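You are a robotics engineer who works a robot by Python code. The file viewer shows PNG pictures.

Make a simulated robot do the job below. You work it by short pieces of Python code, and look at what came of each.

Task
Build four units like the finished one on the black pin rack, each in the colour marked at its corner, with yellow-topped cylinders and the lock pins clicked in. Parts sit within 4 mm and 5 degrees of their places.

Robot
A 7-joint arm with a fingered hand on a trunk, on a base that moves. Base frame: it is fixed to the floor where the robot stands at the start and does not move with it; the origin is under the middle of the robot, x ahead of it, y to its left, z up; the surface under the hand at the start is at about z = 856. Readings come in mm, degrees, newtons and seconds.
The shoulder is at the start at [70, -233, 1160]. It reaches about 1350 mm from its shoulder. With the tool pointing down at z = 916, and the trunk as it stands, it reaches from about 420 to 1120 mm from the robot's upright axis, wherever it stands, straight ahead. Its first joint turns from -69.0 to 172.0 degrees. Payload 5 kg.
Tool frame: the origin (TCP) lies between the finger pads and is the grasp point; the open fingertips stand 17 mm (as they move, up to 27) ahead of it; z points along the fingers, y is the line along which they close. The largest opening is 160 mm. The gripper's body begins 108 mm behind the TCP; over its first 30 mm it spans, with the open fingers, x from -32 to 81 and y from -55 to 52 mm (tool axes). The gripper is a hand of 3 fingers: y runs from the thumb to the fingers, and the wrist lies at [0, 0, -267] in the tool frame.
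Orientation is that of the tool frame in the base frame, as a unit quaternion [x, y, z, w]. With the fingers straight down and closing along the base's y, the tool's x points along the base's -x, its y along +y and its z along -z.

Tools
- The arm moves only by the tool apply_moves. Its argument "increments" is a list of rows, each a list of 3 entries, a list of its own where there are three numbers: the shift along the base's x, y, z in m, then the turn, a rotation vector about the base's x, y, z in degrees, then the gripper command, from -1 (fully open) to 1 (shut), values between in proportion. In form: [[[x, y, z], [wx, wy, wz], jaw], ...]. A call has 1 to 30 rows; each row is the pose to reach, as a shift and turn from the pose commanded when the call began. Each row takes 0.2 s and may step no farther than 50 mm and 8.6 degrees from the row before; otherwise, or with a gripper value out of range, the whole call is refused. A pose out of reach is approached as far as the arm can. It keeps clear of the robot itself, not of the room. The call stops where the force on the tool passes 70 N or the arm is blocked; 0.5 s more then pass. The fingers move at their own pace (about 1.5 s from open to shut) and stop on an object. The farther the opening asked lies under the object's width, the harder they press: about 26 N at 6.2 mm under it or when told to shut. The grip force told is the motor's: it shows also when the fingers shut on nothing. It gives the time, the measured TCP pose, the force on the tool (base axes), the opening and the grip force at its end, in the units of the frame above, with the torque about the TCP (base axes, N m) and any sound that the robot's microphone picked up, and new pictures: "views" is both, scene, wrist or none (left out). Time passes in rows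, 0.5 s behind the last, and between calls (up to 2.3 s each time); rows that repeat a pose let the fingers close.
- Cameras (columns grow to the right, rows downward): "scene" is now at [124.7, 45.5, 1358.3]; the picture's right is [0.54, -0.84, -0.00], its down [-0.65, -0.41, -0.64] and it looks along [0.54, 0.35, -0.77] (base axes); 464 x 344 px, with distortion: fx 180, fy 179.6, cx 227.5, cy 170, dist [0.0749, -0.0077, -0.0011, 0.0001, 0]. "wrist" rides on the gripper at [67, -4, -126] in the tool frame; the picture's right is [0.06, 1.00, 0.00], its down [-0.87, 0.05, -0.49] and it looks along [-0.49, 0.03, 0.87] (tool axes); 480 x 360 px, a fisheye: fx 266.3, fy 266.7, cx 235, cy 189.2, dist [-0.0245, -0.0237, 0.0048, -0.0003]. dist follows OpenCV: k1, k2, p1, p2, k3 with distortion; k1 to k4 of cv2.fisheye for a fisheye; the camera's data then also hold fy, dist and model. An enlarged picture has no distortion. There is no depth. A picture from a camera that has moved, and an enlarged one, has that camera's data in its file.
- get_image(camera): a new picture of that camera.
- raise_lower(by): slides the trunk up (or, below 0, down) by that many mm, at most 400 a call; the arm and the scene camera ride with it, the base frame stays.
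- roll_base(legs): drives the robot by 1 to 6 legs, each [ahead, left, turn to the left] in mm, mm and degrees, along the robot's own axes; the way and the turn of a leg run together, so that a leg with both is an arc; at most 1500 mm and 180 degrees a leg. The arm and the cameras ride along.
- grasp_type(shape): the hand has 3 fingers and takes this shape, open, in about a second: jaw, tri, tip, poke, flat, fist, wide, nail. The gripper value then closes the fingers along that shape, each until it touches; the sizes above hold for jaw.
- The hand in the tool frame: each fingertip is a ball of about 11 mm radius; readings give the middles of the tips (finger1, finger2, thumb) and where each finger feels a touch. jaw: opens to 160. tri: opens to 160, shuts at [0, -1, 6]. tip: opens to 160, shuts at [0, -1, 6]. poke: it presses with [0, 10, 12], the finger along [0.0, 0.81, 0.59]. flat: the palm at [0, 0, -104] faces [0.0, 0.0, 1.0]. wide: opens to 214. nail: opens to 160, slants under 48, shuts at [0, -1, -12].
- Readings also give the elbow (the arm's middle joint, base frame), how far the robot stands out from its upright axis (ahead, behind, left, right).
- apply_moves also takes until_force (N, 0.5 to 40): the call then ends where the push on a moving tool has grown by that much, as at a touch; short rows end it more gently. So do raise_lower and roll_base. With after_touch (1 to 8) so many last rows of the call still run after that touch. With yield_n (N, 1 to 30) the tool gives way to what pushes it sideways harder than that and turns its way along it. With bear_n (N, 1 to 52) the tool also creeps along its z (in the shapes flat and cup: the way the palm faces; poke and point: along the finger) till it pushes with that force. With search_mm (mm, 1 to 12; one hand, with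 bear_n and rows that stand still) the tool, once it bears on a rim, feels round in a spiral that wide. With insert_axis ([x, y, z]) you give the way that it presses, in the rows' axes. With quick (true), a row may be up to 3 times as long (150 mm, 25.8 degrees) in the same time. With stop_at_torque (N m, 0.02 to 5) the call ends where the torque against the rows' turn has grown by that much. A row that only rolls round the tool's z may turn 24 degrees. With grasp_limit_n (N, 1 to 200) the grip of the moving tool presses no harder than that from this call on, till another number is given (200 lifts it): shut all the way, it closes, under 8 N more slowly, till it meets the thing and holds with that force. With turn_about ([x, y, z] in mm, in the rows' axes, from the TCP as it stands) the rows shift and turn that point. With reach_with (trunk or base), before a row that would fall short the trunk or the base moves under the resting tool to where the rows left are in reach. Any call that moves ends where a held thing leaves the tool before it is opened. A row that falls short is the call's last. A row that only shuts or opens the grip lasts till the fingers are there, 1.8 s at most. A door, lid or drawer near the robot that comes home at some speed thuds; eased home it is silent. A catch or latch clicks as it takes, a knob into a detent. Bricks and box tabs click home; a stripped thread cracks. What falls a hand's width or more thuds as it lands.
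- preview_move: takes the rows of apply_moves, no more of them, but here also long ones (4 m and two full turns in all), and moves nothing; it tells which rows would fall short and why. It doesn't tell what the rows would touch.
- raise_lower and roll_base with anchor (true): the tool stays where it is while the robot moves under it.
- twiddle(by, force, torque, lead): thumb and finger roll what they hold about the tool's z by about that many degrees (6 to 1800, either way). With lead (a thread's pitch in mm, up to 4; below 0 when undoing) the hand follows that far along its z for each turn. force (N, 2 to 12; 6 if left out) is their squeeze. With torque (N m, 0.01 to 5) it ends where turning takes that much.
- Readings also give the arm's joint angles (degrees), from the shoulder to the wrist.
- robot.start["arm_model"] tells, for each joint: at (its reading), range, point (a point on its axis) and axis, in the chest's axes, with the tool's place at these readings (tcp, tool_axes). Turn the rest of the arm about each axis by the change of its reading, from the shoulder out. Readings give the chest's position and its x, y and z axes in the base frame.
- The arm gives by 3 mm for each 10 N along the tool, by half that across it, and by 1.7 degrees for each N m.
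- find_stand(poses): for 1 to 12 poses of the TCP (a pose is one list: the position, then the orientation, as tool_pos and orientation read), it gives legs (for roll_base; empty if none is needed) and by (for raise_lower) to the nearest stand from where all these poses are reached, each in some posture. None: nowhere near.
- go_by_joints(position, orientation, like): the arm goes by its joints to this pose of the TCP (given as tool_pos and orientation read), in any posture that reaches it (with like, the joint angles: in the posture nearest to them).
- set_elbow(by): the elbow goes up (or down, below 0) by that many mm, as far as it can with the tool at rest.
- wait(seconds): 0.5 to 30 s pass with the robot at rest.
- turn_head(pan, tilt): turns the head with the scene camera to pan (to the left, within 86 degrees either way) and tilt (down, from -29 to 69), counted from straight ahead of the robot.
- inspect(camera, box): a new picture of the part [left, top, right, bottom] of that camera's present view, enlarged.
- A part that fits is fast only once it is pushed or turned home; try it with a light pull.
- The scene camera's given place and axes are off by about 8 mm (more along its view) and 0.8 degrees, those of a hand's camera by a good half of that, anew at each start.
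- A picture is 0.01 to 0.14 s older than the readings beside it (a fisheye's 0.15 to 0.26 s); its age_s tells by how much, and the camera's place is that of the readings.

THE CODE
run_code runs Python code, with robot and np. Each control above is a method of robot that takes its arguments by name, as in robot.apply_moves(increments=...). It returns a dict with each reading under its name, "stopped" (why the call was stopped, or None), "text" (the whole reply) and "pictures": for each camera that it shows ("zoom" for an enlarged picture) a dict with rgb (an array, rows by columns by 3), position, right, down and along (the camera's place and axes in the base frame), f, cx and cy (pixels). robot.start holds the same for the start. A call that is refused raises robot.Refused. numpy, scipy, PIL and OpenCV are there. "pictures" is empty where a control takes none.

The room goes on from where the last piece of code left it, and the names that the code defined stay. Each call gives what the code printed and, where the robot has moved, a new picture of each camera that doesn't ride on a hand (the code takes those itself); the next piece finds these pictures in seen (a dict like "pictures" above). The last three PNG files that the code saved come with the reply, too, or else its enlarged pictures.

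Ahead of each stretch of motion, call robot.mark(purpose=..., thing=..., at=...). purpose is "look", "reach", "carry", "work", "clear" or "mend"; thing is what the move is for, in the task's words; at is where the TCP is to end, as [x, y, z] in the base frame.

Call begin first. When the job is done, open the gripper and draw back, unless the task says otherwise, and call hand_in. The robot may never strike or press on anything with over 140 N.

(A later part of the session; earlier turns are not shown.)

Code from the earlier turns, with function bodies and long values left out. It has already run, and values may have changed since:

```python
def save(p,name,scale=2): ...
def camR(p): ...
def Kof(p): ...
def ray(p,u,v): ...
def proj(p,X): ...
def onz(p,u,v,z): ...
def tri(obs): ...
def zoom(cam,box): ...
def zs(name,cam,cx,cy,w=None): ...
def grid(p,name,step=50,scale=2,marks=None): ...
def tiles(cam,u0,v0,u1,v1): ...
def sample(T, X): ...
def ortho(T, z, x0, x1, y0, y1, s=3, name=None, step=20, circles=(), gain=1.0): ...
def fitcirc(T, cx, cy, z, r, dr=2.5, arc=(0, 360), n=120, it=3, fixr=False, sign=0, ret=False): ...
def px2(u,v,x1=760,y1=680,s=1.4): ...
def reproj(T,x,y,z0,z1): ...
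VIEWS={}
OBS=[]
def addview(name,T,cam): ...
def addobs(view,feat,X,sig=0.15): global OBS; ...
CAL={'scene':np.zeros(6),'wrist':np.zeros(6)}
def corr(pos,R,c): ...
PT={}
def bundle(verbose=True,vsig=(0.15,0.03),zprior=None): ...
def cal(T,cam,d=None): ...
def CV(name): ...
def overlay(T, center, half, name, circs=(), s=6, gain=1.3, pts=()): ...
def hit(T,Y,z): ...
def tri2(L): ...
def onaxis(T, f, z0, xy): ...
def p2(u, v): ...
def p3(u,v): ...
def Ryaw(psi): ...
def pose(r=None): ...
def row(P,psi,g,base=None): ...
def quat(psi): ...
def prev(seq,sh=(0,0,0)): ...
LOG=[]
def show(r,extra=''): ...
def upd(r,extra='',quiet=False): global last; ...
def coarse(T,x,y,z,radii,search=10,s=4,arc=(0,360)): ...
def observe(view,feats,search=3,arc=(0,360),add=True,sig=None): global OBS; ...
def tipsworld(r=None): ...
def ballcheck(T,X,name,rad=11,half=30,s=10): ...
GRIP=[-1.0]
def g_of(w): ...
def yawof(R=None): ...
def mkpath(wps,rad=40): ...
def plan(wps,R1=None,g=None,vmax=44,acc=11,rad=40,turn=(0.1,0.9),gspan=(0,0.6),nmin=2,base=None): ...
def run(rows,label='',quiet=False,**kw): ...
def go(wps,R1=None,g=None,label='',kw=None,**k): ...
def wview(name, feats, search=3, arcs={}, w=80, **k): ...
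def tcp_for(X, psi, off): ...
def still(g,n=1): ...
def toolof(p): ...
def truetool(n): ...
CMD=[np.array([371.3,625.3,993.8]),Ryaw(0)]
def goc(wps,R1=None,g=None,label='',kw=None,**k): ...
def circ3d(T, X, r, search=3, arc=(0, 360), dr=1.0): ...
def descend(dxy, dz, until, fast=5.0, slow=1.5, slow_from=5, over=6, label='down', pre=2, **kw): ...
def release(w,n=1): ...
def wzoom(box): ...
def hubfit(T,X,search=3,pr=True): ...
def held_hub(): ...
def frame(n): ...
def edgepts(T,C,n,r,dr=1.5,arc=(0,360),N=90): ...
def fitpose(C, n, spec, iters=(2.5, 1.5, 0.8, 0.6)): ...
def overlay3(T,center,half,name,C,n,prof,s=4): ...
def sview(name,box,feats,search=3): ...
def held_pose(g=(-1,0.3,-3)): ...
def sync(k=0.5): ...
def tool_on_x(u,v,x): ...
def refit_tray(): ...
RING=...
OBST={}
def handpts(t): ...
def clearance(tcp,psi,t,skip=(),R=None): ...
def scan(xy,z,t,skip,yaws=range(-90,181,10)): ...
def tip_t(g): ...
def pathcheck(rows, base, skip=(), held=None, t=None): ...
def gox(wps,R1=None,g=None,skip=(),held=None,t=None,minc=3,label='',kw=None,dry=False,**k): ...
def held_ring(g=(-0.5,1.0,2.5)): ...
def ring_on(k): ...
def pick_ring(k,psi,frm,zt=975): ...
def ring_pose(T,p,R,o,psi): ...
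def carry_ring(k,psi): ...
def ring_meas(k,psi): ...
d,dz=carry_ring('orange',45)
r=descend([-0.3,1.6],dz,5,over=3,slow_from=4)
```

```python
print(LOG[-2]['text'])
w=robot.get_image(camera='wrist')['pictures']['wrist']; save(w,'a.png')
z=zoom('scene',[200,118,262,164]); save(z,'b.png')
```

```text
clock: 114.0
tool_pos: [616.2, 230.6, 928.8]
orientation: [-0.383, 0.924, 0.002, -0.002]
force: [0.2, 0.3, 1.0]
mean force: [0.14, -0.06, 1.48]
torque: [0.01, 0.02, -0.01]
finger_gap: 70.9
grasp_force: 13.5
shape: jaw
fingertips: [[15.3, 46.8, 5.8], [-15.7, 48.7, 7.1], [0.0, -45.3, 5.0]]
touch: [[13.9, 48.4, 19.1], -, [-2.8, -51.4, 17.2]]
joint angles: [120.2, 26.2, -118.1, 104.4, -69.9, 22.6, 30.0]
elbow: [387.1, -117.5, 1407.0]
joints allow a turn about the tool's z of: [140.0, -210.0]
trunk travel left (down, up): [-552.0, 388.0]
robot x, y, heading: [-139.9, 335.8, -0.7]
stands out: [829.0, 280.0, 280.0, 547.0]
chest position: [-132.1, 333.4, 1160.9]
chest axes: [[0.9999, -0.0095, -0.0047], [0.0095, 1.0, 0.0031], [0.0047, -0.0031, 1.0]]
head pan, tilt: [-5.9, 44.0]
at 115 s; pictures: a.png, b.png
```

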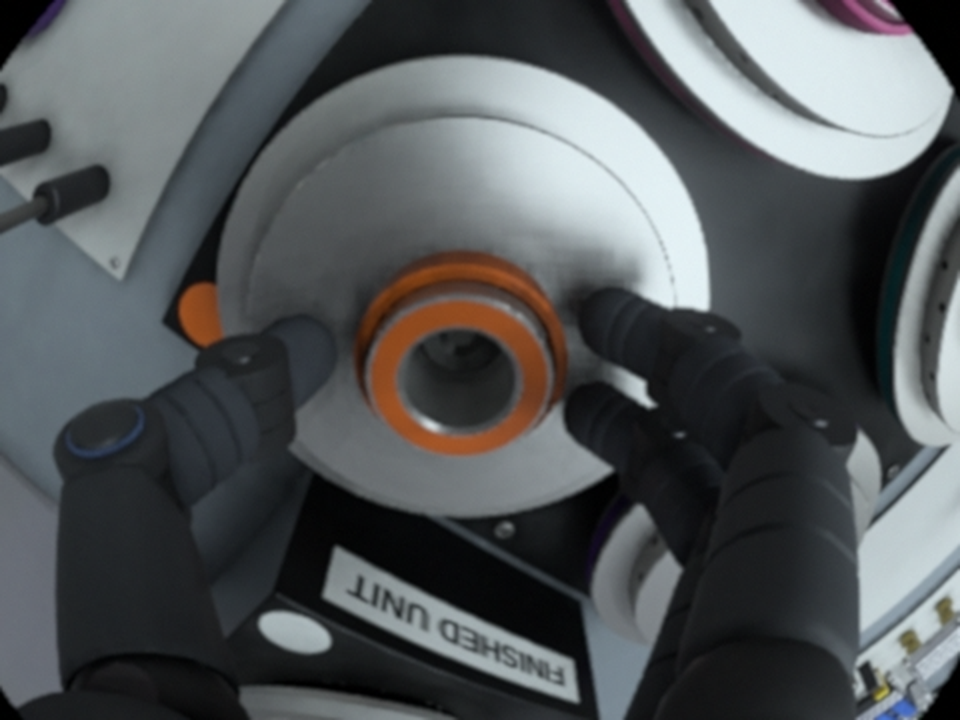

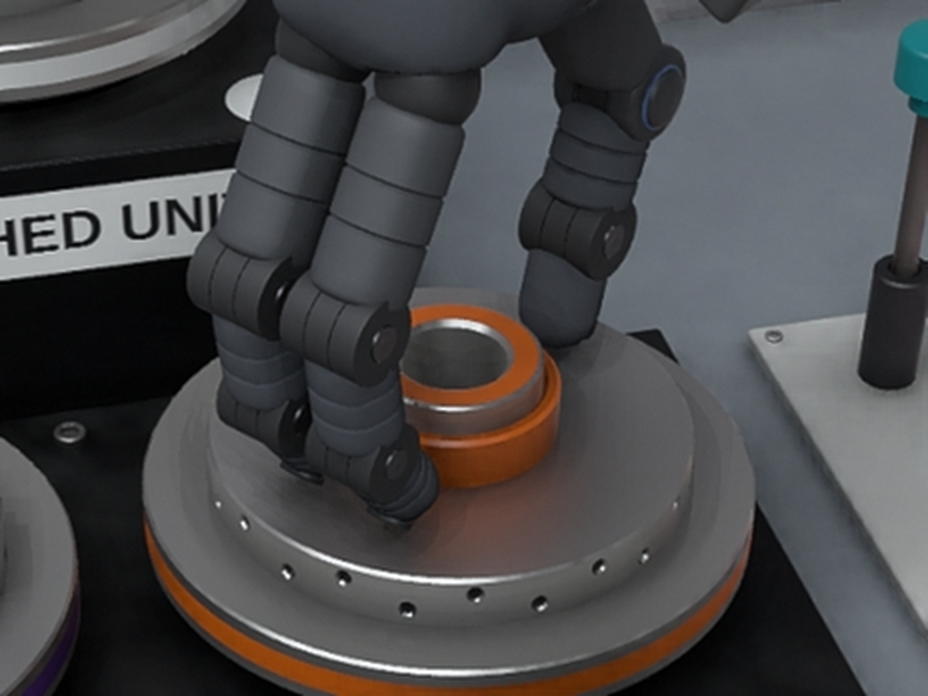

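```python
def gox(wps,R1=None,g=None,skip=(),held=None,t=None,minc=3,label='',kw=None,dry=False,**k):
    rows=plan(wps,R1,g,base=tuple(CMD),**k)
    c=pathcheck(rows,tuple(CMD),skip,held,t); pv=robot.preview_move(increments=rows)['text'].split('\n')[0]
    print('  clear',c,len(rows),pv[:150])
    if dry: return
    assert c[0][0]>=minc and c[1][0]>=minc and pv.startswith('every'),'not clear'
    r=goc(wps,R1,g,label,kw,**k); assert r['stopped'] is None,'stopped'; sync(0.4); return r
def release(w,up=0):
    r=run([[[0,0,up/1000],[0,0,0],g_of(w)]],'open',quiet=True) if not up else run([[[0,0,up/2000],[0,0,0],g_of(w)],[[0,0,up/1000],[0,0,0],g_of(w)],[[0,0,up/1000],[0,0,0],g_of(w)]],'open',quiet=True)
    CMD[0]=CMD[0]+[0,0,up]; print('  open',r['stopped'],r['finger_gap'],r['grasp_force'],r.get('touch'),r['force']); return r
def pick_ring(k,psi,frm,zt=975,w=68):
    xy=tcp_for(RING[k],psi,(-0.5,1.0))
    robot.mark(purpose='reach',thing=k+' ring',at=[*map(float,xy),874.5])
    gox([[CMD[0][0],CMD[0][1],zt],[*xy,zt],[*xy,880]],psi,g_of(w),skip=['unit_'+frm,'ring_'+k],rad=[25,40],vmax=42,acc=10,turn=(0.15,0.7))
    r=descend(xy-CMD[0][:2],CMD[0][2]-874.3,2.5,over=3,slow_from=6)
    r=run(still(1.0),'shut',grasp_limit_n=14); sync(0.4)
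    w=robot.get_image(camera='wrist')['pictures']['wrist']; save(w,'a.png')
CMD[0]=np.array([615.5,230.6,929.2]); GRIP[0]=g_of(68)
pick_ring('teal',42,'orange')
```

```text
clear ((13.7, 'c_y2', 13), (1000000000.0, None, None)) 14 every row is in reach
 (14 rows) | stopped: None | clock=118.1 tool_pos=[563.6, -33.8, 879.7] orientation=[-0.359, 0.933, 0.0, -0.001] force=[0.1, 0.0, 0.3] torque=[0.0, 0.0, 0.0] finger_gap=67.7 grasp_force=0.0 fingertips=[[15.3, 44.3, 6.5], [-14.8, 44.6, 5.3], [-0.6, -45.9, 5.0]]
     {"joints allow a turn about the tool's z of": [160.0, -190.0]}
   cmd [563.75 -32.78 880.  ] meas-cmd [-0.15 -1.02 -0.3 ] [-0.04  0.11  0.09]
down | stopped: stopped in row 5: the force on the tool changed by as much as was asked; the commanded pose now lies on the row's line, as far along as the tool got | clock=119.5 tool_pos=[564.8, -34.0, 874.8] orientation=[-0.359, 0.933, 0.001, -0.001] force=[-0.2, 0.0, 1.0] torque=[0.01, 0.0, 0.01] finger_gap=68.1 grasp_force=0.0 fingertips=[[15.3, 44.3, 6.5], [-14.8, 44.6, 5.3], [-0.6, -45.9, 5.0]]
     {"joints allow a turn about the tool's z of": [160.0, -190.0], 'stopped in row 5': "the force on the tool changed by as much as was asked; the commanded pose now lies on the row's line, as far along as the tool got"}
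shut | stopped: None | clock=120.9 tool_pos=[564.8, -34.0, 874.7] orientation=[-0.359, 0.933, 0.0, -0.001] force=[-0.1, 0.1, 0.5] torque=[-0.03, 0.01, 0.03] finger_gap=52.6 grasp_force=14.1 fingertips=[[14.8, 35.8, 5.9], [-15.0, 36.6, 6.3], [0.1, -37.2, 3.2]]
     {'mean force': [-0.29, 0.0, -0.05], 'touch': [[11.9, 28.6, 6.0], [-11.8, 29.1, 6.8], [1.9, -28.5, 4.9]], "joints allow a turn about the tool's z of": [160.0, -190.0]}
at 121 s; pictures: scene, a.png
```

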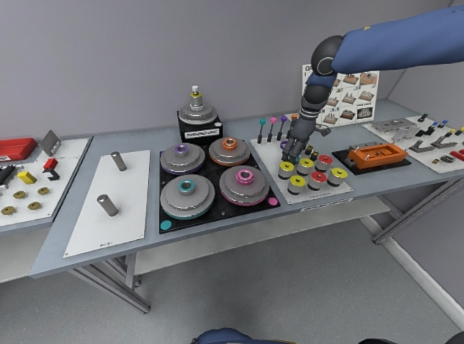

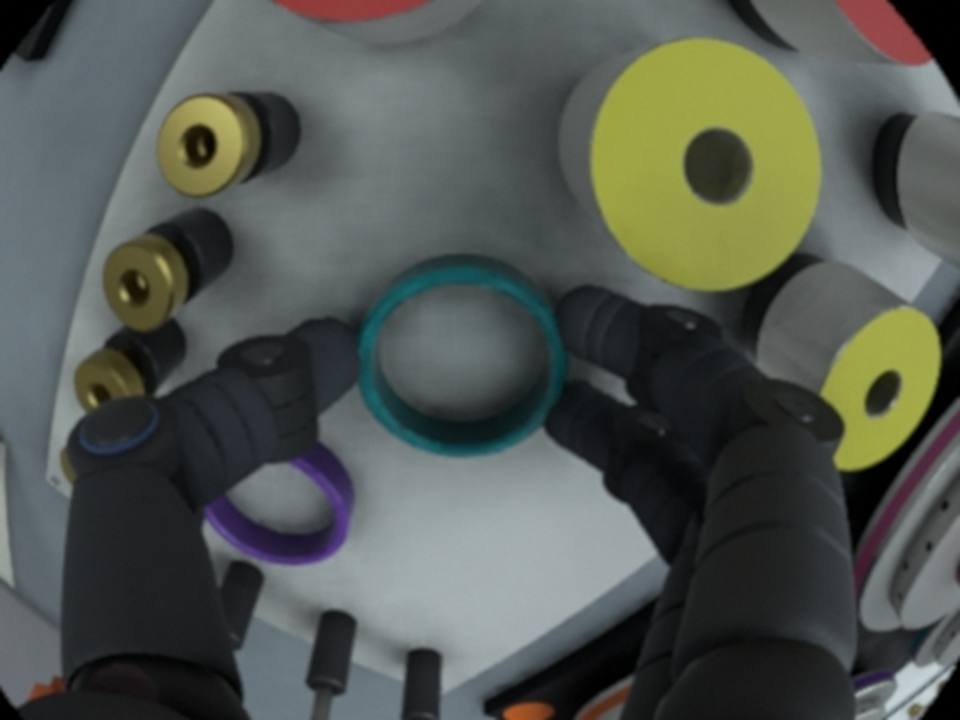

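```python
_=wview('W9',['bu_b1','bu_b2','c_y3','c_y2'],3)
bundle(verbose=False,vsig=(0.7,0.1)); print(CAL, VIEWS['W9']['d'])
d,dz=carry_ring('teal',42); print(d,dz)
```

```text
W9 bu_b1 off [ 0.62 -0.38] r [5.13] rms [0.01] 
W9 bu_b2 off [ 0.52 -0.42] r [5.14] rms [0.02] 
W9 c_y3 off [ 0.88 -0.68] r [7.46, 24.49] rms [0.01, 0.02] [ 0.09 -0.06]
W9 c_y2 off [ 1.01 -1.12] r [7.5, 24.56] rms [0.02, 0.01] [0.04 0.03]
{'scene': array([ 4.03, -0.57,  6.62, -0.  , -0.82,  0.64]), 'wrist': array([ 4.9 , -2.04, -2.16, -0.18,  0.27,  0.26])} [ 0.43  0.05 -0.26  0.   -0.03 -0.01]
  ring in tool [-1.66  0.35  2.49] r [30.01  0.08] inner [0.02 0.1 ] [25.51  0.03]
  clear ((13.2, 'c_y3', 0), (9.0, 'unit_teal', 17)) 18 every row is in reach
 (18 rows) | stopped: None | clock=124.8 tool_pos=[395.0, 393.6, 965.0] orientation=[-0.359, 0.933, 0.001, -0.003] force=[0.4, -1.3, -0.9] torque=[-0.01, -0.02, 0.04] finger_gap=52.4 grasp_force=13.8 fingertips=[[14.8, 35.8, 5.9], [-15.0, 36.6, 6.3], [0.1, -37.2, 3.2]]
     {'touch': [[10.6, 29.4, 5.8], [-11.1, 28.7, 6.1], [1.2, -28.2, 5.0]], "joints allow a turn about the tool's z of": [100.0, -240.0]}
   cmd [394.61 393.9  963.  ] meas-cmd [ 0.39 -0.3   2.  ] [-0.02  0.36  0.09]
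  ring [394.79 394.07 961.05] tilt [0.26 0.57] [29.8  26.65 25.55 30.  ] 0.01 tool [-2.04  0.29  1.92]
  hub [394.29 392.91  22.98   0.01] [394.21 392.85  16.58   0.01] d [-0.52 -1.07] by readings [-1.7  0. ]
[-0.52 -1.07] 34.666198470479
at 125 s; pictures: scene, a.png
```

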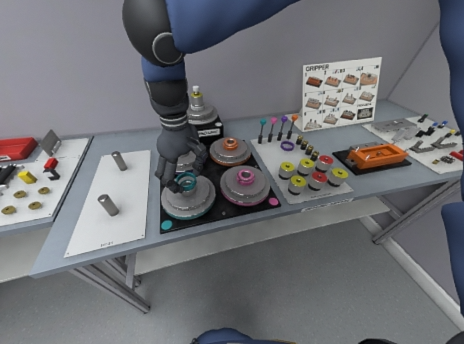

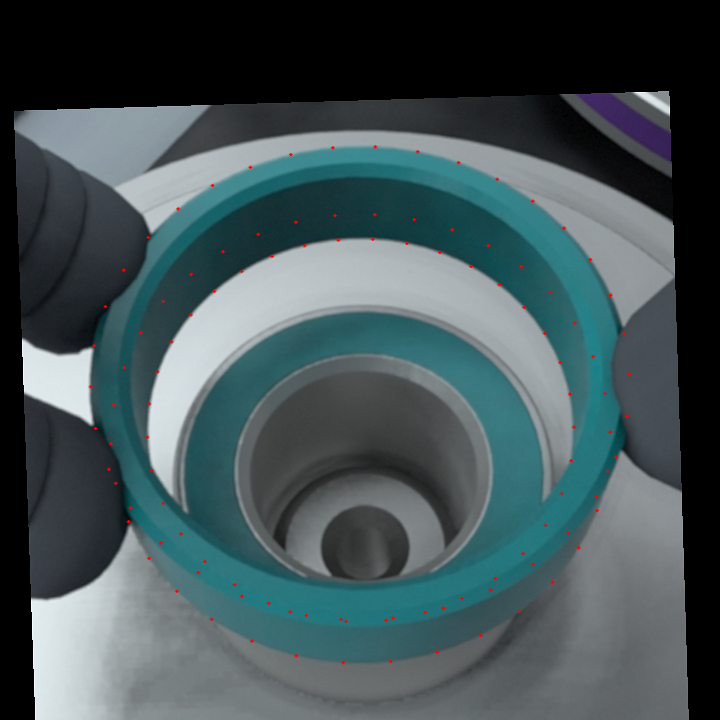

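```python
r=descend([0.0,-0.4],36,5,over=3,slow_from=5); sync()
assert r['tool_pos'][2]<932.5
ring_on('teal')
robot.mark(purpose='clear',thing='teal ring',at=[394,394,975.0])
release(68,2)
def pick_cyl(k,psi,frm,zt=975,w=61,zg=905):
    xy=tcp_for(PT['c_'+k],psi,(-0.7,0.6))
    robot.mark(purpose='reach',thing='yellow-topped cylinder',at=[*map(float,xy),float(zg)])
    gox([[CMD[0][0],CMD[0][1],zt],[*xy,zt],[*xy,zg]],psi,g_of(w),skip=['unit_'+frm,'c_'+k],rad=[25,38],vmax=42,acc=10,turn=(0.15,0.7),gspan=(0.15,0.6))
    r=run(still(1.0),'shut',grasp_limit_n=200); sync(0.4)
    w=robot.get_image(camera='wrist')['pictures']['wrist']; save(w,'a.png')
pick_cyl('y2',40,'teal')
```

```text
down | stopped: stopped in row 12: the force on the tool changed by as much as was asked; the commanded pose now lies on the row's line, as far along as the tool got | clock=127.6 tool_pos=[393.9, 394.5, 929.0] orientation=[-0.359, 0.933, 0.003, -0.003] force=[0.8, 0.1, 0.8] torque=[-0.01, -0.01, -0.02] finger_gap=52.5 grasp_force=13.9 fingertips=[[14.8, 35.8, 5.9], [-14.7, 35.5, 6.2], [0.1, -37.2, 3.2]]
     {'touch': [[11.3, 28.8, 5.9], [-12.9, 28.8, 6.3], [0.8, -27.4, 5.1]], "joints allow a turn about the tool's z of": [100.0, -240.0], 'stopped in row 12': "the force on the tool changed by as much as was asked; the commanded pose now lies on the row's line, as far along as the tool got"}
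  open None 66.8 0.1 None [-0.5, 0.2, 0.1]
  clear ((9.0, 'c_y3', 15), (1000000000.0, None, None)) 16 every row is in reach
 (16 rows) | stopped: None | clock=132.1 tool_pos=[473.5, 33.7, 903.3] orientation=[-0.34, 0.94, 0.001, -0.001] force=[-0.3, 0.8, 0.3] torque=[0.02, -0.03, -0.01] finger_gap=62.1 grasp_force=0.0 fingertips=[[15.0, 40.8, 5.8], [-14.4, 40.9, 6.7], [-0.6, -43.5, 5.3]]
     {"joints allow a turn about the tool's z of": [140.0, -200.0]}
   cmd [473.37  34.56 905.  ] meas-cmd [ 0.13 -0.86 -1.7 ] [ 0.07  0.15 -0.23]
shut | stopped: None | clock=133.4 tool_pos=[473.4, 34.2, 903.4] orientation=[-0.34, 0.94, 0.001, 0.0] force=[0.1, 0.4, -0.2] torque=[-0.02, -0.02, 0.0] finger_gap=41.3 grasp_force=26.2 fingertips=[[16.2, 30.1, 6.2], [-14.9, 31.1, 6.0], [0.5, -32.8, 5.4]]
     {'mean force': [-0.24, 0.28, 0.35], 'touch': [[12.1, 22.2, 5.6], [-12.1, 23.1, 5.9], [0.1, -24.6, 5.2]], "joints allow a turn about the tool's z of": [140.0, -200.0]}
at 133 s; pictures: scene, a.png
```

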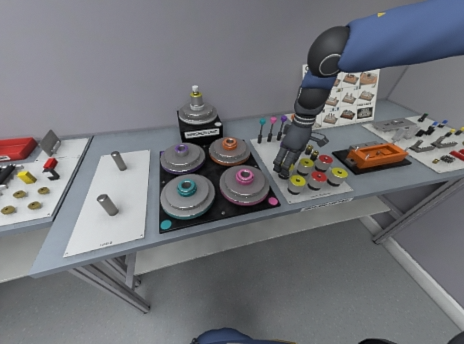

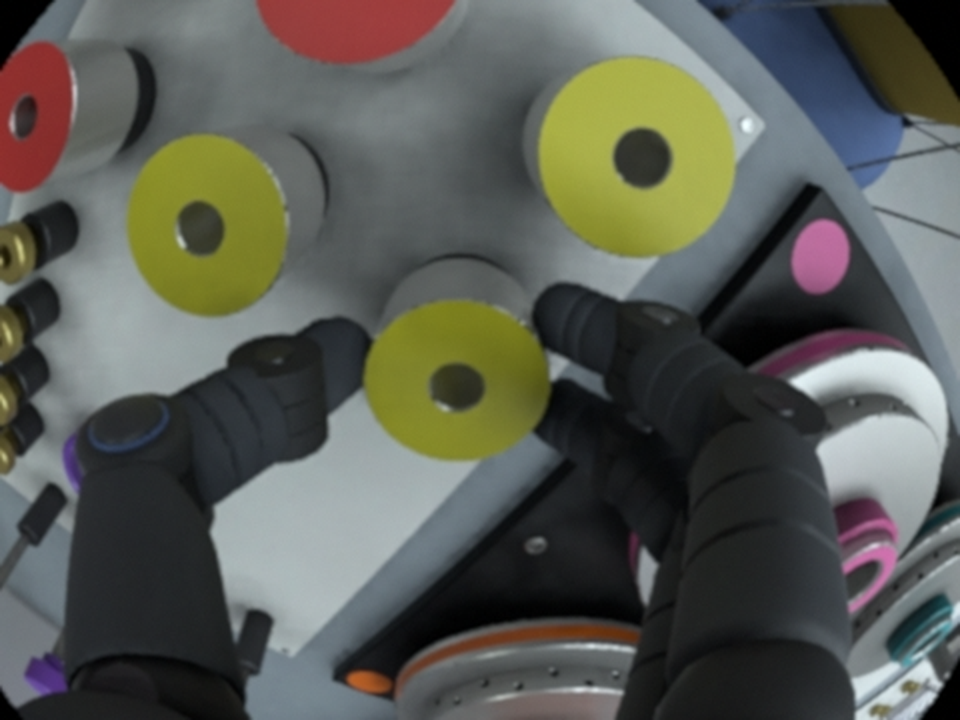

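```python
def cyl_pose(T,p,R,psi,g=(-0.7,0.3,-6),pr=True):
    a=lambda lo,hi:(lo+psi,hi+psi)
    X=p+R.apply(g); X[:2]=coarse(T,X[0],X[1],X[2],[7.47,24.45],4)
    X,_=circ3d(T,X,24.45,0,dr=0.8)
    C,n,rr,e=fitpose(X,[0,0,1.],[(T,0,24.45,a(0,360),False),(T,0,7.47,a(0,360),True),(T,-35.2,24.6,a(125,235),False)],iters=(1.5,1,0.7))
    if pr: print('  cyl',C,'tilt',np.degrees(n[:2]),rr,round(e,3),'tool',R.inv().apply(C-p))
    return C,n
T,(p,R)=wzoom([170,118,290,238]); C,n=cyl_pose(T,p,R,40)
overlay3(T,C-[0,0,10],(36,36),'b.png',C,n,[(0,24.45),(0,7.47),(-35.2,24.6)],s=9)
o=R.inv().apply(C-p)
def carry_cyl(c,k,psi,o,via=()):
    OBST.pop('c_'+c,None); P=PT['p_'+k]; xy=tcp_for(P,psi,o); dep=53.3+o[2]
    zh=935.7+9+dep
    robot.mark(purpose='carry',thing='yellow-topped cylinder',at=[*map(float,xy),float(zh-27)])
    gox([[CMD[0][0],CMD[0][1],zh+8],*via,[*xy,zh+8],[*xy,zh]],psi,held=(24.7,dep),t=31,rad=[38]+[60]*len(via)+[8],vmax=40,acc=9,turn=(0.25,0.85))
    w=robot.get_image(camera='wrist')['pictures']['wrist']; save(w,'a.png')
carry_cyl('y2','teal',40,o)
```

```text
cyl [474.1   34.81 909.69] tilt [0.18 0.1 ] [24.46  7.52 24.6 ] 0.026 tool [-1.51 -0.56 -7.03]
  clear ((11.1, 'c_y1', 0), (8.7, 'unit_teal', 15)) 16 every row is in reach
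 (16 rows) | stopped: None | clock=137.0 tool_pos=[392.9, 395.4, 992.0] orientation=[-0.34, 0.94, 0.001, -0.001] force=[-0.7, 0.9, -2.1] torque=[0.03, -0.02, 0.0] finger_gap=39.8 grasp_force=26.3 fingertips=[[14.5, 28.4, 6.0], [-14.9, 31.1, 6.0], [-0.1, -30.8, 4.2]]
     {'touch': [[12.3, 22.8, 5.4], [-11.5, 24.5, 5.6], [-0.2, -23.5, 4.6]], "joints allow a turn about the tool's z of": [100.0, -240.0]}
   cmd [393.01 394.49 990.97] meas-cmd [-0.11  0.91  1.03] [ 0.07  0.15 -0.23]
at 137 s; pictures: scene, b.png, a.png
```

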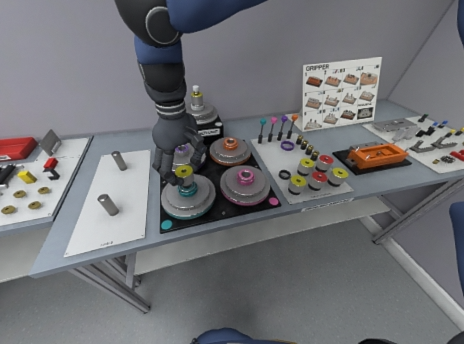

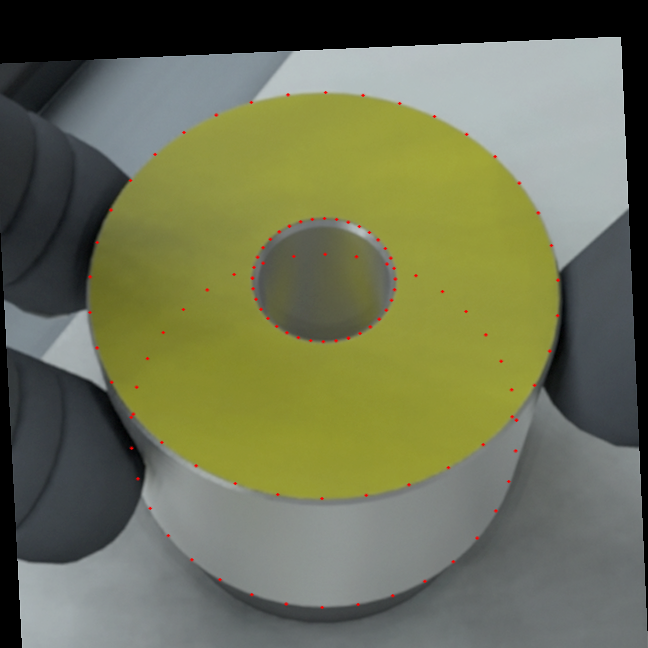

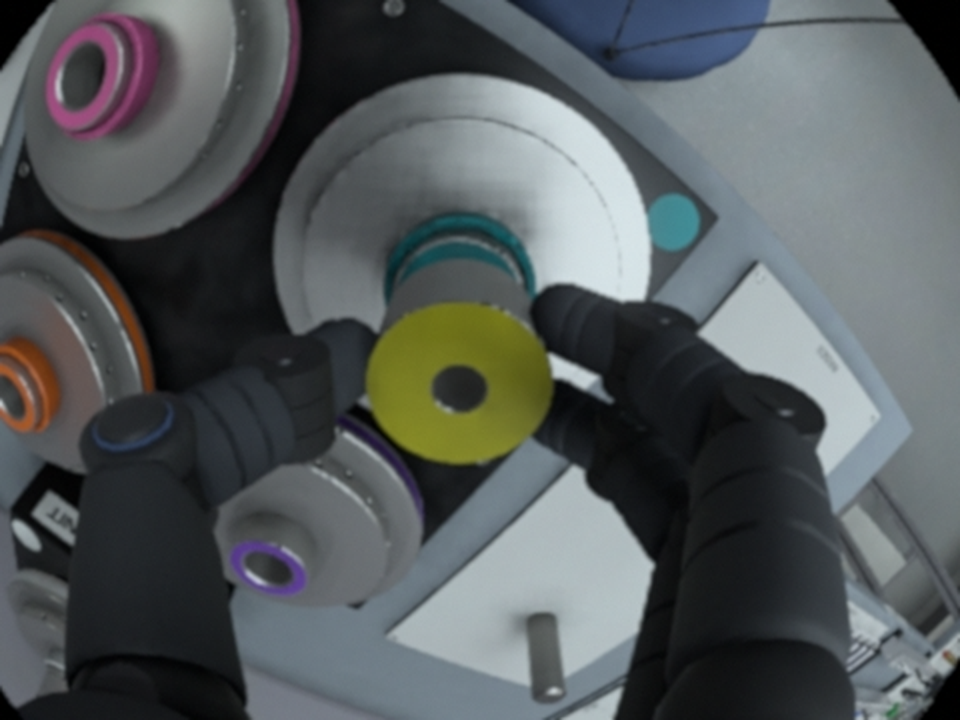

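```python
def base_rel(k,psi,p_expected_z=None):
    # base axis as the wrist camera sees it, from the step's edge and the rim
    Tw,(p,R)=wzoom([120,25,345,250]); P=PT['p_'+k]
    X=np.array([P[0],P[1],912.2]); X[:2]=coarse(Tw,X[0],X[1],X[2],[67.05],4,arc=(psi+95,psi+265),s=2)
    f=fitcirc(Tw,X[0],X[1],X[2],67.05,dr=1.0,arc=(psi+95,psi+265),n=160)
    c=Tw[0]['position']; Y=c+(np.array([f[0],f[1],912.2])-c)*67.05/f[2]
    return Y,f,p
def cyl_meas(k,psi):
    T,(p,R)=wzoom([170,118,290,238]); C,n=cyl_pose(T,p,R,psi,g=(-1.2,0,-7))
    Y,f,p2=base_rel(k,psi); B=C-53*n
    print('  base',Y,f,'same pose',p2-p,'spigot',B,'d',Y[:2]-B[:2],f[:2]-B[:2],'by readings',PT['p_'+k][:2]-(CMD[0]+B-p)[:2])
    return (0.5*Y[:2]+0.5*f[:2])-B[:2],C[2]-35.3-(0.5*(Y[2]+912.2)+23.5)
d,dz=cyl_meas('teal',40); print(d,dz)
z=zoom('scene',[160,152,215,193]); save(z,'a.png')
```

```text
cyl [393.79 394.95 999.08] tilt [0.1  0.93] [24.45  7.48 24.6 ] 0.006 tool [-1.51  0.14 -7.84]
  base [395.77 394.02 909.77] [395.13 393.5   66.27   0.01] same pose [0. 0. 0.] spigot [393.7  394.09 946.09] d [ 2.07 -0.07] [ 1.42 -0.59] by readings [ 0.54 -0.02]
[ 1.75 -0.33] 29.29590885064158
at 137 s; pictures: a.png
```

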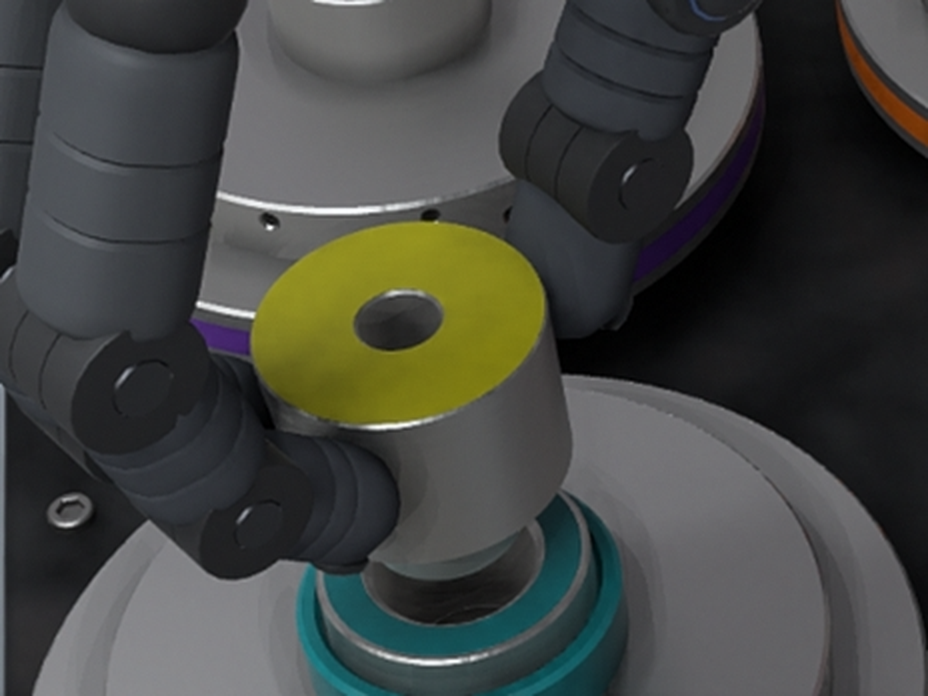

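```python
r=descend([1.1,-0.3],28.3,8,over=3,slow_from=4); sync()
T,(p,R)=wzoom([170,118,290,238]); C,n=cyl_pose(T,p,R,40,g=(-1.2,0,-7))
z=zoom('scene',[160,152,215,193]); save(z,'a.png')
```

```text
down | stopped: stopped in row 10: the force on the tool changed by as much as was asked; the commanded pose now lies on the row's line, as far along as the tool got | clock=139.7 tool_pos=[394.7, 395.8, 962.9] orientation=[-0.34, 0.94, 0.002, 0.0] force=[-0.3, -0.7, -0.7] torque=[0.03, -0.01, -0.01] finger_gap=39.9 grasp_force=25.9 fingertips=[[14.5, 28.4, 6.0], [-14.9, 31.1, 6.0], [-0.1, -30.8, 4.2]]
     {'touch': [[12.0, 22.3, 5.9], [-11.8, 24.3, 6.0], [0.0, -23.4, 4.7]], "joints allow a turn about the tool's z of": [100.0, -240.0], 'stopped in row 10': "the force on the tool changed by as much as was asked; the commanded pose now lies on the row's line, as far along as the tool got"}
  cyl [394.39 394.75 971.39] tilt [0.13 0.03] [24.46  7.51 24.6 ] 0.071 tool [-1.52 -0.02 -7.79]
at 140 s; pictures: scene, a.png
```

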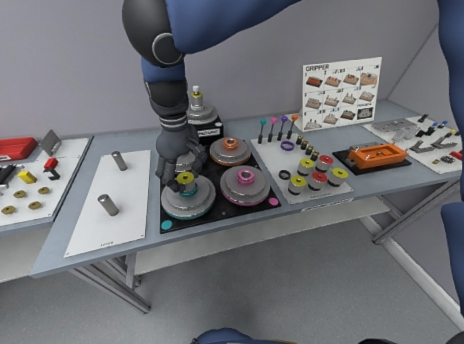

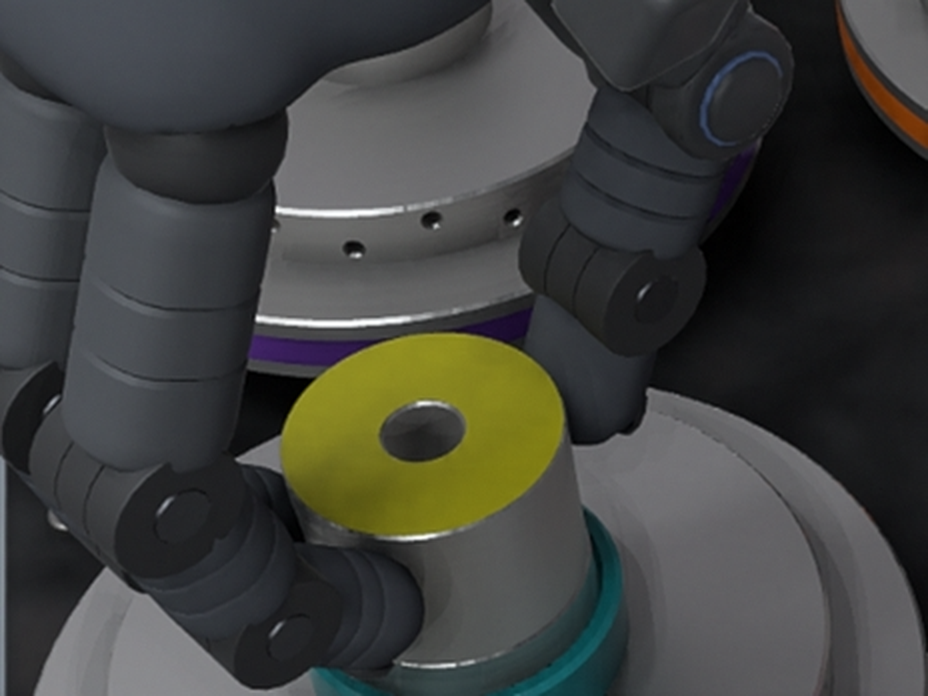

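```python
def cyl_on(k): x,y=PT['p_'+k][:2]; OBST['unit_'+k].append((x,y,24.7,971.3))
cyl_on('teal')
OBST['socket_y2']=[(*PT['c_y2'][:2],21,875)]
print('y1',scan(PT['c_y1'][:2],904,41,['c_y1'],range(-50,71,5)))
print('y3',scan(PT['c_y3'][:2],904,41,['c_y1','c_y3'],range(-50,151,5)))
print('y4',scan(PT['c_y4'][:2],904,41,['c_y1','c_y3','c_y4'],range(-50,151,5)))
robot.mark(purpose='clear',thing='yellow-topped cylinder',at=[394,395,1005.0])
release(61)
pick_cyl('y1',45,'teal',zt=1010,zg=905.5)
T,(p,R)=wzoom([170,118,290,238]); C,n=cyl_pose(T,p,R,45); o=R.inv().apply(C-p)
```

```text
y1 -50:15 -45:16 -40:17 -35:18 -30:14 -25:10 -20:7 -15:4 -10:1 -5:-1 0:-3 5:-4 10:-4 15:-3 20:-1 25:1 30:3 35:6 40:10 45:14 50:17 55:21 60:24 65:23 70:21
y3 -50:7 -45:10 -40:14 -35:18 -30:14 -25:10 -20:7 -15:4 -10:1 -5:-1 0:-3 5:-4 10:-4 15:-3 20:-1 25:1 30:3 35:7 40:10 45:8 50:4 55:0 60:-4 65:-7 70:-9 75:-10 80:-11 85:-10 90:-9 95:-7 100:-7 105:-9 110:-10 115:-11 120:-10 125:-9 130:-7 135:-4 140:-0 145:3 150:-0
y4 -50:-8 -45:-5 -40:-2 -35:2 -30:1 -25:-2 -20:-4 -15:-6 -10:-7 -5:-6 0:-5 5:-3 10:-2 15:-5 20:-6 25:-7 30:-6 35:-5 40:-3 45:-0 50:3 55:7 60:11 65:7 70:3 75:-0 80:-3 85:-5 90:-7 95:-8 100:-8 105:-8 110:-6 115:-4 120:-1 125:2 130:5 135:9 140:13 145:17 150:16
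  open None 60.5 0.0 None [-0.5, 0.5, -0.1]
  clear ((12.7, 'c_r1', 16), (1000000000.0, None, None)) 17 every row is in reach
 (17 rows) | stopped: None | clock=144.7 tool_pos=[398.8, 24.0, 905.2] orientation=[-0.382, 0.924, 0.001, -0.002] force=[-0.5, 1.2, 0.5] torque=[0.02, 0.01, 0.0] finger_gap=60.7 grasp_force=0.0 fingertips=[[15.5, 40.4, 5.8], [-15.9, 40.8, 7.0], [-0.1, -43.2, 5.1]]
     {"joints allow a turn about the tool's z of": [140.0, -200.0]}
   cmd [399.22  23.86 905.5 ] meas-cmd [-0.42  0.14 -0.3 ] [ 0.02  0.26 -0.08]
shut | stopped: None | clock=146.0 tool_pos=[399.0, 23.8, 904.9] orientation=[-0.382, 0.924, 0.002, -0.001] force=[-0.3, 0.4, -0.3] torque=[-0.04, -0.01, 0.02] finger_gap=41.5 grasp_force=25.7 fingertips=[[15.1, 29.6, 6.7], [-14.6, 30.5, 6.3], [0.0, -32.3, 3.9]]
     {'mean force': [-0.09, -0.01, 0.1], 'touch': [[10.2, 22.9, 5.2], [-11.9, 24.5, 6.1], [0.2, -23.3, 4.7]], "joints allow a turn about the tool's z of": [140.0, -200.0]}
  cyl [399.87  23.52 908.85] tilt [0.52 0.56] [24.73  7.59 24.6 ] 0.009 tool [-2.79 -1.35 -4.06]
at 146 s; pictures: scene, a.png
```

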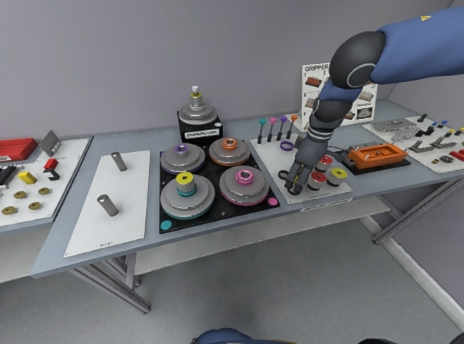

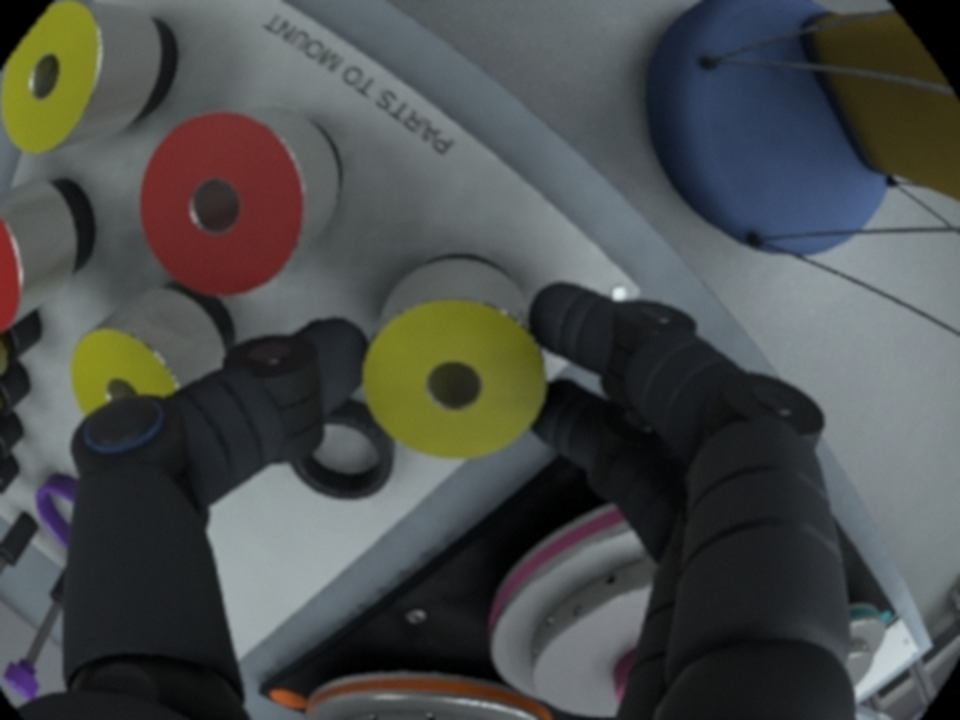

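```python
_cyl_pose=cyl_pose
def cyl_pose(T,p,R,psi,g=(-1.2,0,-7),pr=True):
    a=lambda lo,hi:(lo+psi,hi+psi)
    X=p+R.apply(g); X[:2]=coarse(T,X[0],X[1],X[2],[7.47,24.45],4); c=T[0]['position']
    n=np.array([0,0,1.])
    X,_=circ3d(T,X,24.45,0,dr=0.8)
    for i in range(2):
        X,n,rr,e=fitpose(X,n,[(T,0,24.45,a(0,360),False),(T,0,7.5,a(0,360),True),(T,-35.2,24.6,a(125,235),False)],iters=(1.2,0.7) if i==0 else (0.5,))
        X=c+(X-c)*24.45/rr[0]
    if pr: print('  cyl',X,'tilt',np.degrees(n[:2]),rr,round(e,3),'tool',R.inv().apply(X-p))
    return X,n
def cyl_meas(k,psi):
    T,(p,R)=wzoom([170,118,290,238]); C,n=cyl_pose(T,p,R,psi)
    Y,f,p2=base_rel(k,psi); B=C-53*n
    dv=f[:2]-B[:2]; dr=PT['p_'+k][:2]-(CMD[0]+B-p)[:2]
    print('  base',f,'spigot',B,'d',dv,'by readings',dr)
    return 0.7*dv+0.3*dr,0.5*(C[2]+CMD[0][2]+C[2]-p[2])-971.2
carry_cyl('y1','orange',45,np.array([-1.8,-0.3,-6]))
d,dz=cyl_meas('orange',45); print(d,dz)
```

```text
clear ((16.5, 'c_r1', 0), (8.7, 'unit_orange', 13)) 14 every row is in reach
 (14 rows) | stopped: None | clock=149.2 tool_pos=[613.7, 230.5, 991.9] orientation=[-0.382, 0.924, 0.001, -0.002] force=[1.2, -0.5, -2.5] torque=[0.0, -0.02, -0.01] finger_gap=40.4 grasp_force=26.1 fingertips=[[15.1, 29.6, 6.7], [-14.6, 30.5, 6.3], [-0.1, -31.1, 3.3]]
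     {'touch': [[9.7, 23.0, 6.2], [-12.1, 25.2, 6.3], [0.2, -22.5, 3.9]], "joints allow a turn about the tool's z of": [140.0, -210.0]}
   cmd [612.79 229.5  992.  ] meas-cmd [ 0.91  1.   -0.1 ] [ 0.02  0.26 -0.08]
  cyl [615.69 230.06 996.2 ] tilt [0.39 0.81] [24.45  7.48 24.6 ] 0.016 tool [-2.46  0.11 -5.52]
  base [617.55 228.69  66.83   0.17] spigot [615.33 229.3  943.21] d [ 2.22 -0.61] by readings [-0.23 -0.39]
[ 1.49 -0.54] 25.635372496401942
at 149 s; pictures: scene, a.png
```

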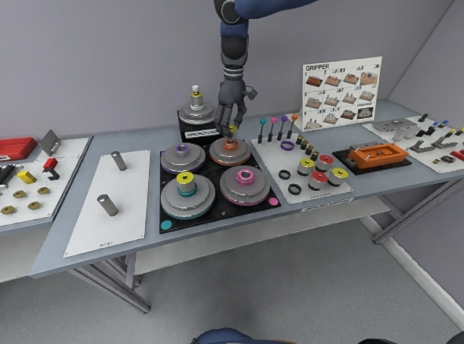

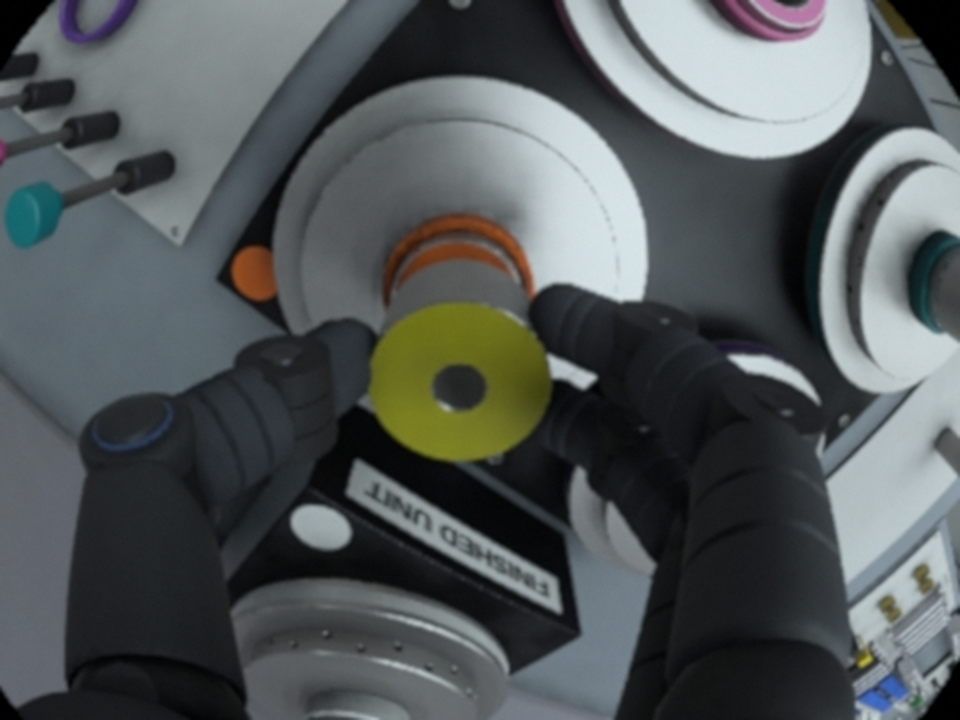

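```python
_=wview('W10',['t_fl','sc_left','sc_near','sc_right'],4)
_=observe('W10',[],0)
VIEWS['W10']['T']+=[zoom('wrist',[88,97,168,177])]
_=observe('W10',['d_orange'],4,arc=(-150,60))
bundle(verbose=False,vsig=(0.7,0.1)); print(CAL, VIEWS['W10']['d'])
VIEWS['W10']['T']+=[zoom('wrist',[120,25,345,250]),zoom('wrist',[180,90,280,190]),zoom('wrist',[170,118,290,238])]
T=CV('W10'); p,R=truetool('W10'); P=PT['p_orange']; print(p,P)
C,n=cyl_pose(T[-1:],p,R,45); print('spigot',C-53*n)
print('rim',fitcirc(T[-3:-2],P[0],P[1],895,84.5,dr=2.5,arc=(140,310)))
print('step',fitcirc(T[-3:-2],P[0],P[1],912.2,67,dr=2,arc=(140,310)))
print('hub',fitcirc(T[-2:-1],P[0],P[1],935.6,23.4,dr=1,arc=(150,300)))
ortho(T[-3:-1],935.6,P[0]-45,P[0]+20,P[1]-45,P[1]+30,10,'a.png',10,circles=[(P[0],P[1],23.4)])
```

```text
W10 t_fl off [ 1.82 -1.43] r [2.95] rms [0.07] 
W10 sc_left off [ 4.11 -4.6 ] r [4.63] rms [0.09] 
W10 sc_near off [-0.55 -5.12] r [4.4] rms [0.26] 
W10 sc_right off [ 3.42 -1.28] r [4.44] rms [0.01] 
W10 d_orange off [ 1.83 -1.73] r [14.93] rms [0.01] 
{'scene': array([ 3.28, -1.04,  7.36, -0.  , -0.84,  0.62]), 'wrist': array([ 5.7 , -1.3 , -1.65, -0.16,  0.3 ,  0.23])} [ 2.2   0.11 -0.63  0.07  0.03 -0.1 ]
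[612.35 229.61 991.38] [615.01 231.25 906.22]
  cyl [614.13 232.57 996.86] tilt [0.32 0.74] [24.45  7.48 24.6 ] 0.021 tool [-3.33  0.89 -5.48]
spigot [613.84 231.88 943.87]
rim [616.09 230.76  85.3    0.1 ]
step [616.26 231.47  67.05   0.19]
hub [615.36 230.77  23.01   0.01]
at 149 s; pictures: a.png
```

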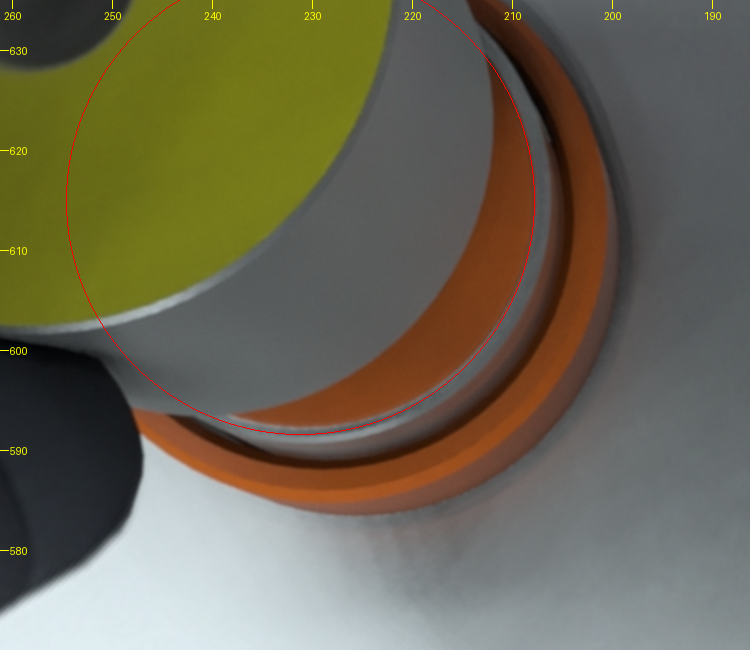

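```python
OBS=[o for o in OBS if not(o[0]=='W10' and o[1] in('sc_near','sc_right','sc_left'))]
bundle(verbose=False,vsig=(0.8,0.1)); print(CAL, VIEWS['W10']['d'],PT['p_orange'])
r=descend([1.9,-0.7],25.6,8,over=3,slow_from=4); sync()
T,(p,R)=wzoom([170,118,290,238]); C,n=cyl_pose(T,p,R,45,g=(-2.4,0,-5.5))
z=zoom('scene',[203,115,258,156]); save(z,'a.png')
```

```text
{'scene': array([ 3.62, -0.99,  7.29, -0.  , -0.84,  0.62]), 'wrist': array([ 5.22, -1.43, -1.63, -0.18,  0.27,  0.24])} [ 1.26 -0.06  0.28 -0.   -0.08 -0.02] [614.93 230.89 906.25]
down | stopped: None | clock=151.5 tool_pos=[613.2, 227.6, 965.0] orientation=[-0.383, 0.924, 0.001, 0.0] force=[1.1, -2.5, 3.0] torque=[0.03, -0.02, -0.06] finger_gap=40.8 grasp_force=26.6 fingertips=[[15.1, 29.6, 6.7], [-14.6, 30.5, 6.3], [-0.1, -31.1, 3.3]]
     {'touch': [[10.9, 22.4, 6.4], [-11.8, 23.7, 5.9], [-0.2, -22.8, 4.1]], "joints allow a turn about the tool's z of": [140.0, -210.0]}
  cyl [614.86 230.25 969.09] tilt [0.32 0.02] [24.45  7.51 24.6 ] 0.055 tool [-3.17  0.36 -5.51]
at 152 s; pictures: scene, a.png
```

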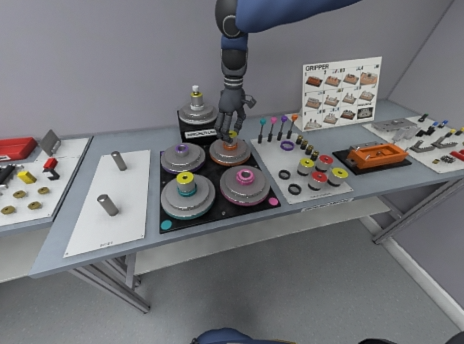

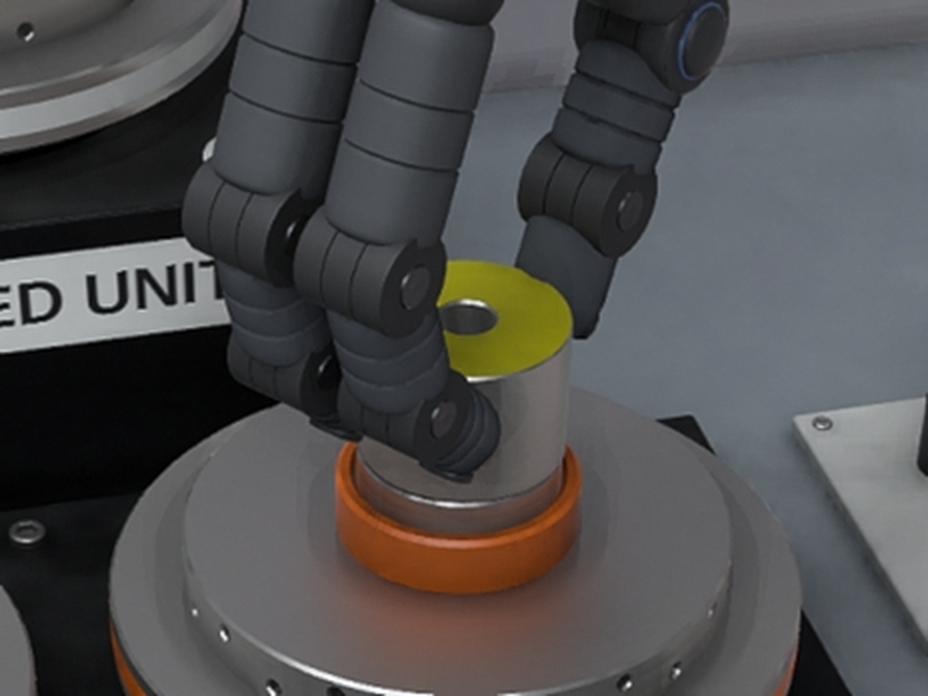

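```python
cyl_on('orange'); OBST['socket_y1']=[(*PT['c_y1'][:2],21,875)]
robot.mark(purpose='clear',thing='yellow-topped cylinder',at=[614,229,1005.0])
release(61)
pick_cyl('y3',41,'orange',zt=1008,zg=905)
T,(p,R)=wzoom([170,118,290,238]); C,n=cyl_pose(T,p,R,41); o=R.inv().apply(C-p)
```

```text
open None 60.7 0.0 None [0.5, -0.1, 0.2]
  clear ((10.4, 'c_r2', 14), (1000000000.0, None, None)) 15 every row is in reach
 (15 rows) | stopped: None | clock=156.5 tool_pos=[486.9, -43.8, 903.7] orientation=[-0.35, 0.937, 0.001, -0.003] force=[0.8, -0.5, 1.4] torque=[-0.02, -0.01, 0.01] finger_gap=60.7 grasp_force=0.1 fingertips=[[14.7, 41.0, 5.6], [-14.8, 41.1, 7.3], [-0.7, -41.8, 4.8]]
     {"joints allow a turn about the tool's z of": [150.0, -190.0]}
   cmd [485.36 -44.25 905.  ] meas-cmd [ 1.54  0.45 -1.3 ] [-0.01  0.36 -0.04]
shut | stopped: None | clock=157.9 tool_pos=[486.9, -43.8, 903.4] orientation=[-0.35, 0.937, 0.001, 0.0] force=[-0.5, 0.2, 0.1] torque=[0.01, 0.0, 0.01] finger_gap=41.5 grasp_force=26.0 fingertips=[[15.3, 29.8, 5.9], [-15.2, 31.0, 6.0], [0.5, -31.9, 4.3]]
     {'mean force': [-0.02, -0.06, 0.02], 'touch': [[10.8, 23.9, 6.6], [-10.5, 23.8, 5.5], [-1.7, -23.0, 4.3]], "joints allow a turn about the tool's z of": [150.0, -190.0]}
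  cyl [485.43 -43.92 910.99] tilt [0.1  0.02] [24.46  7.53 24.6 ] 0.036 tool [-1.34  0.39 -7.36]
at 158 s; pictures: scene, a.png
```

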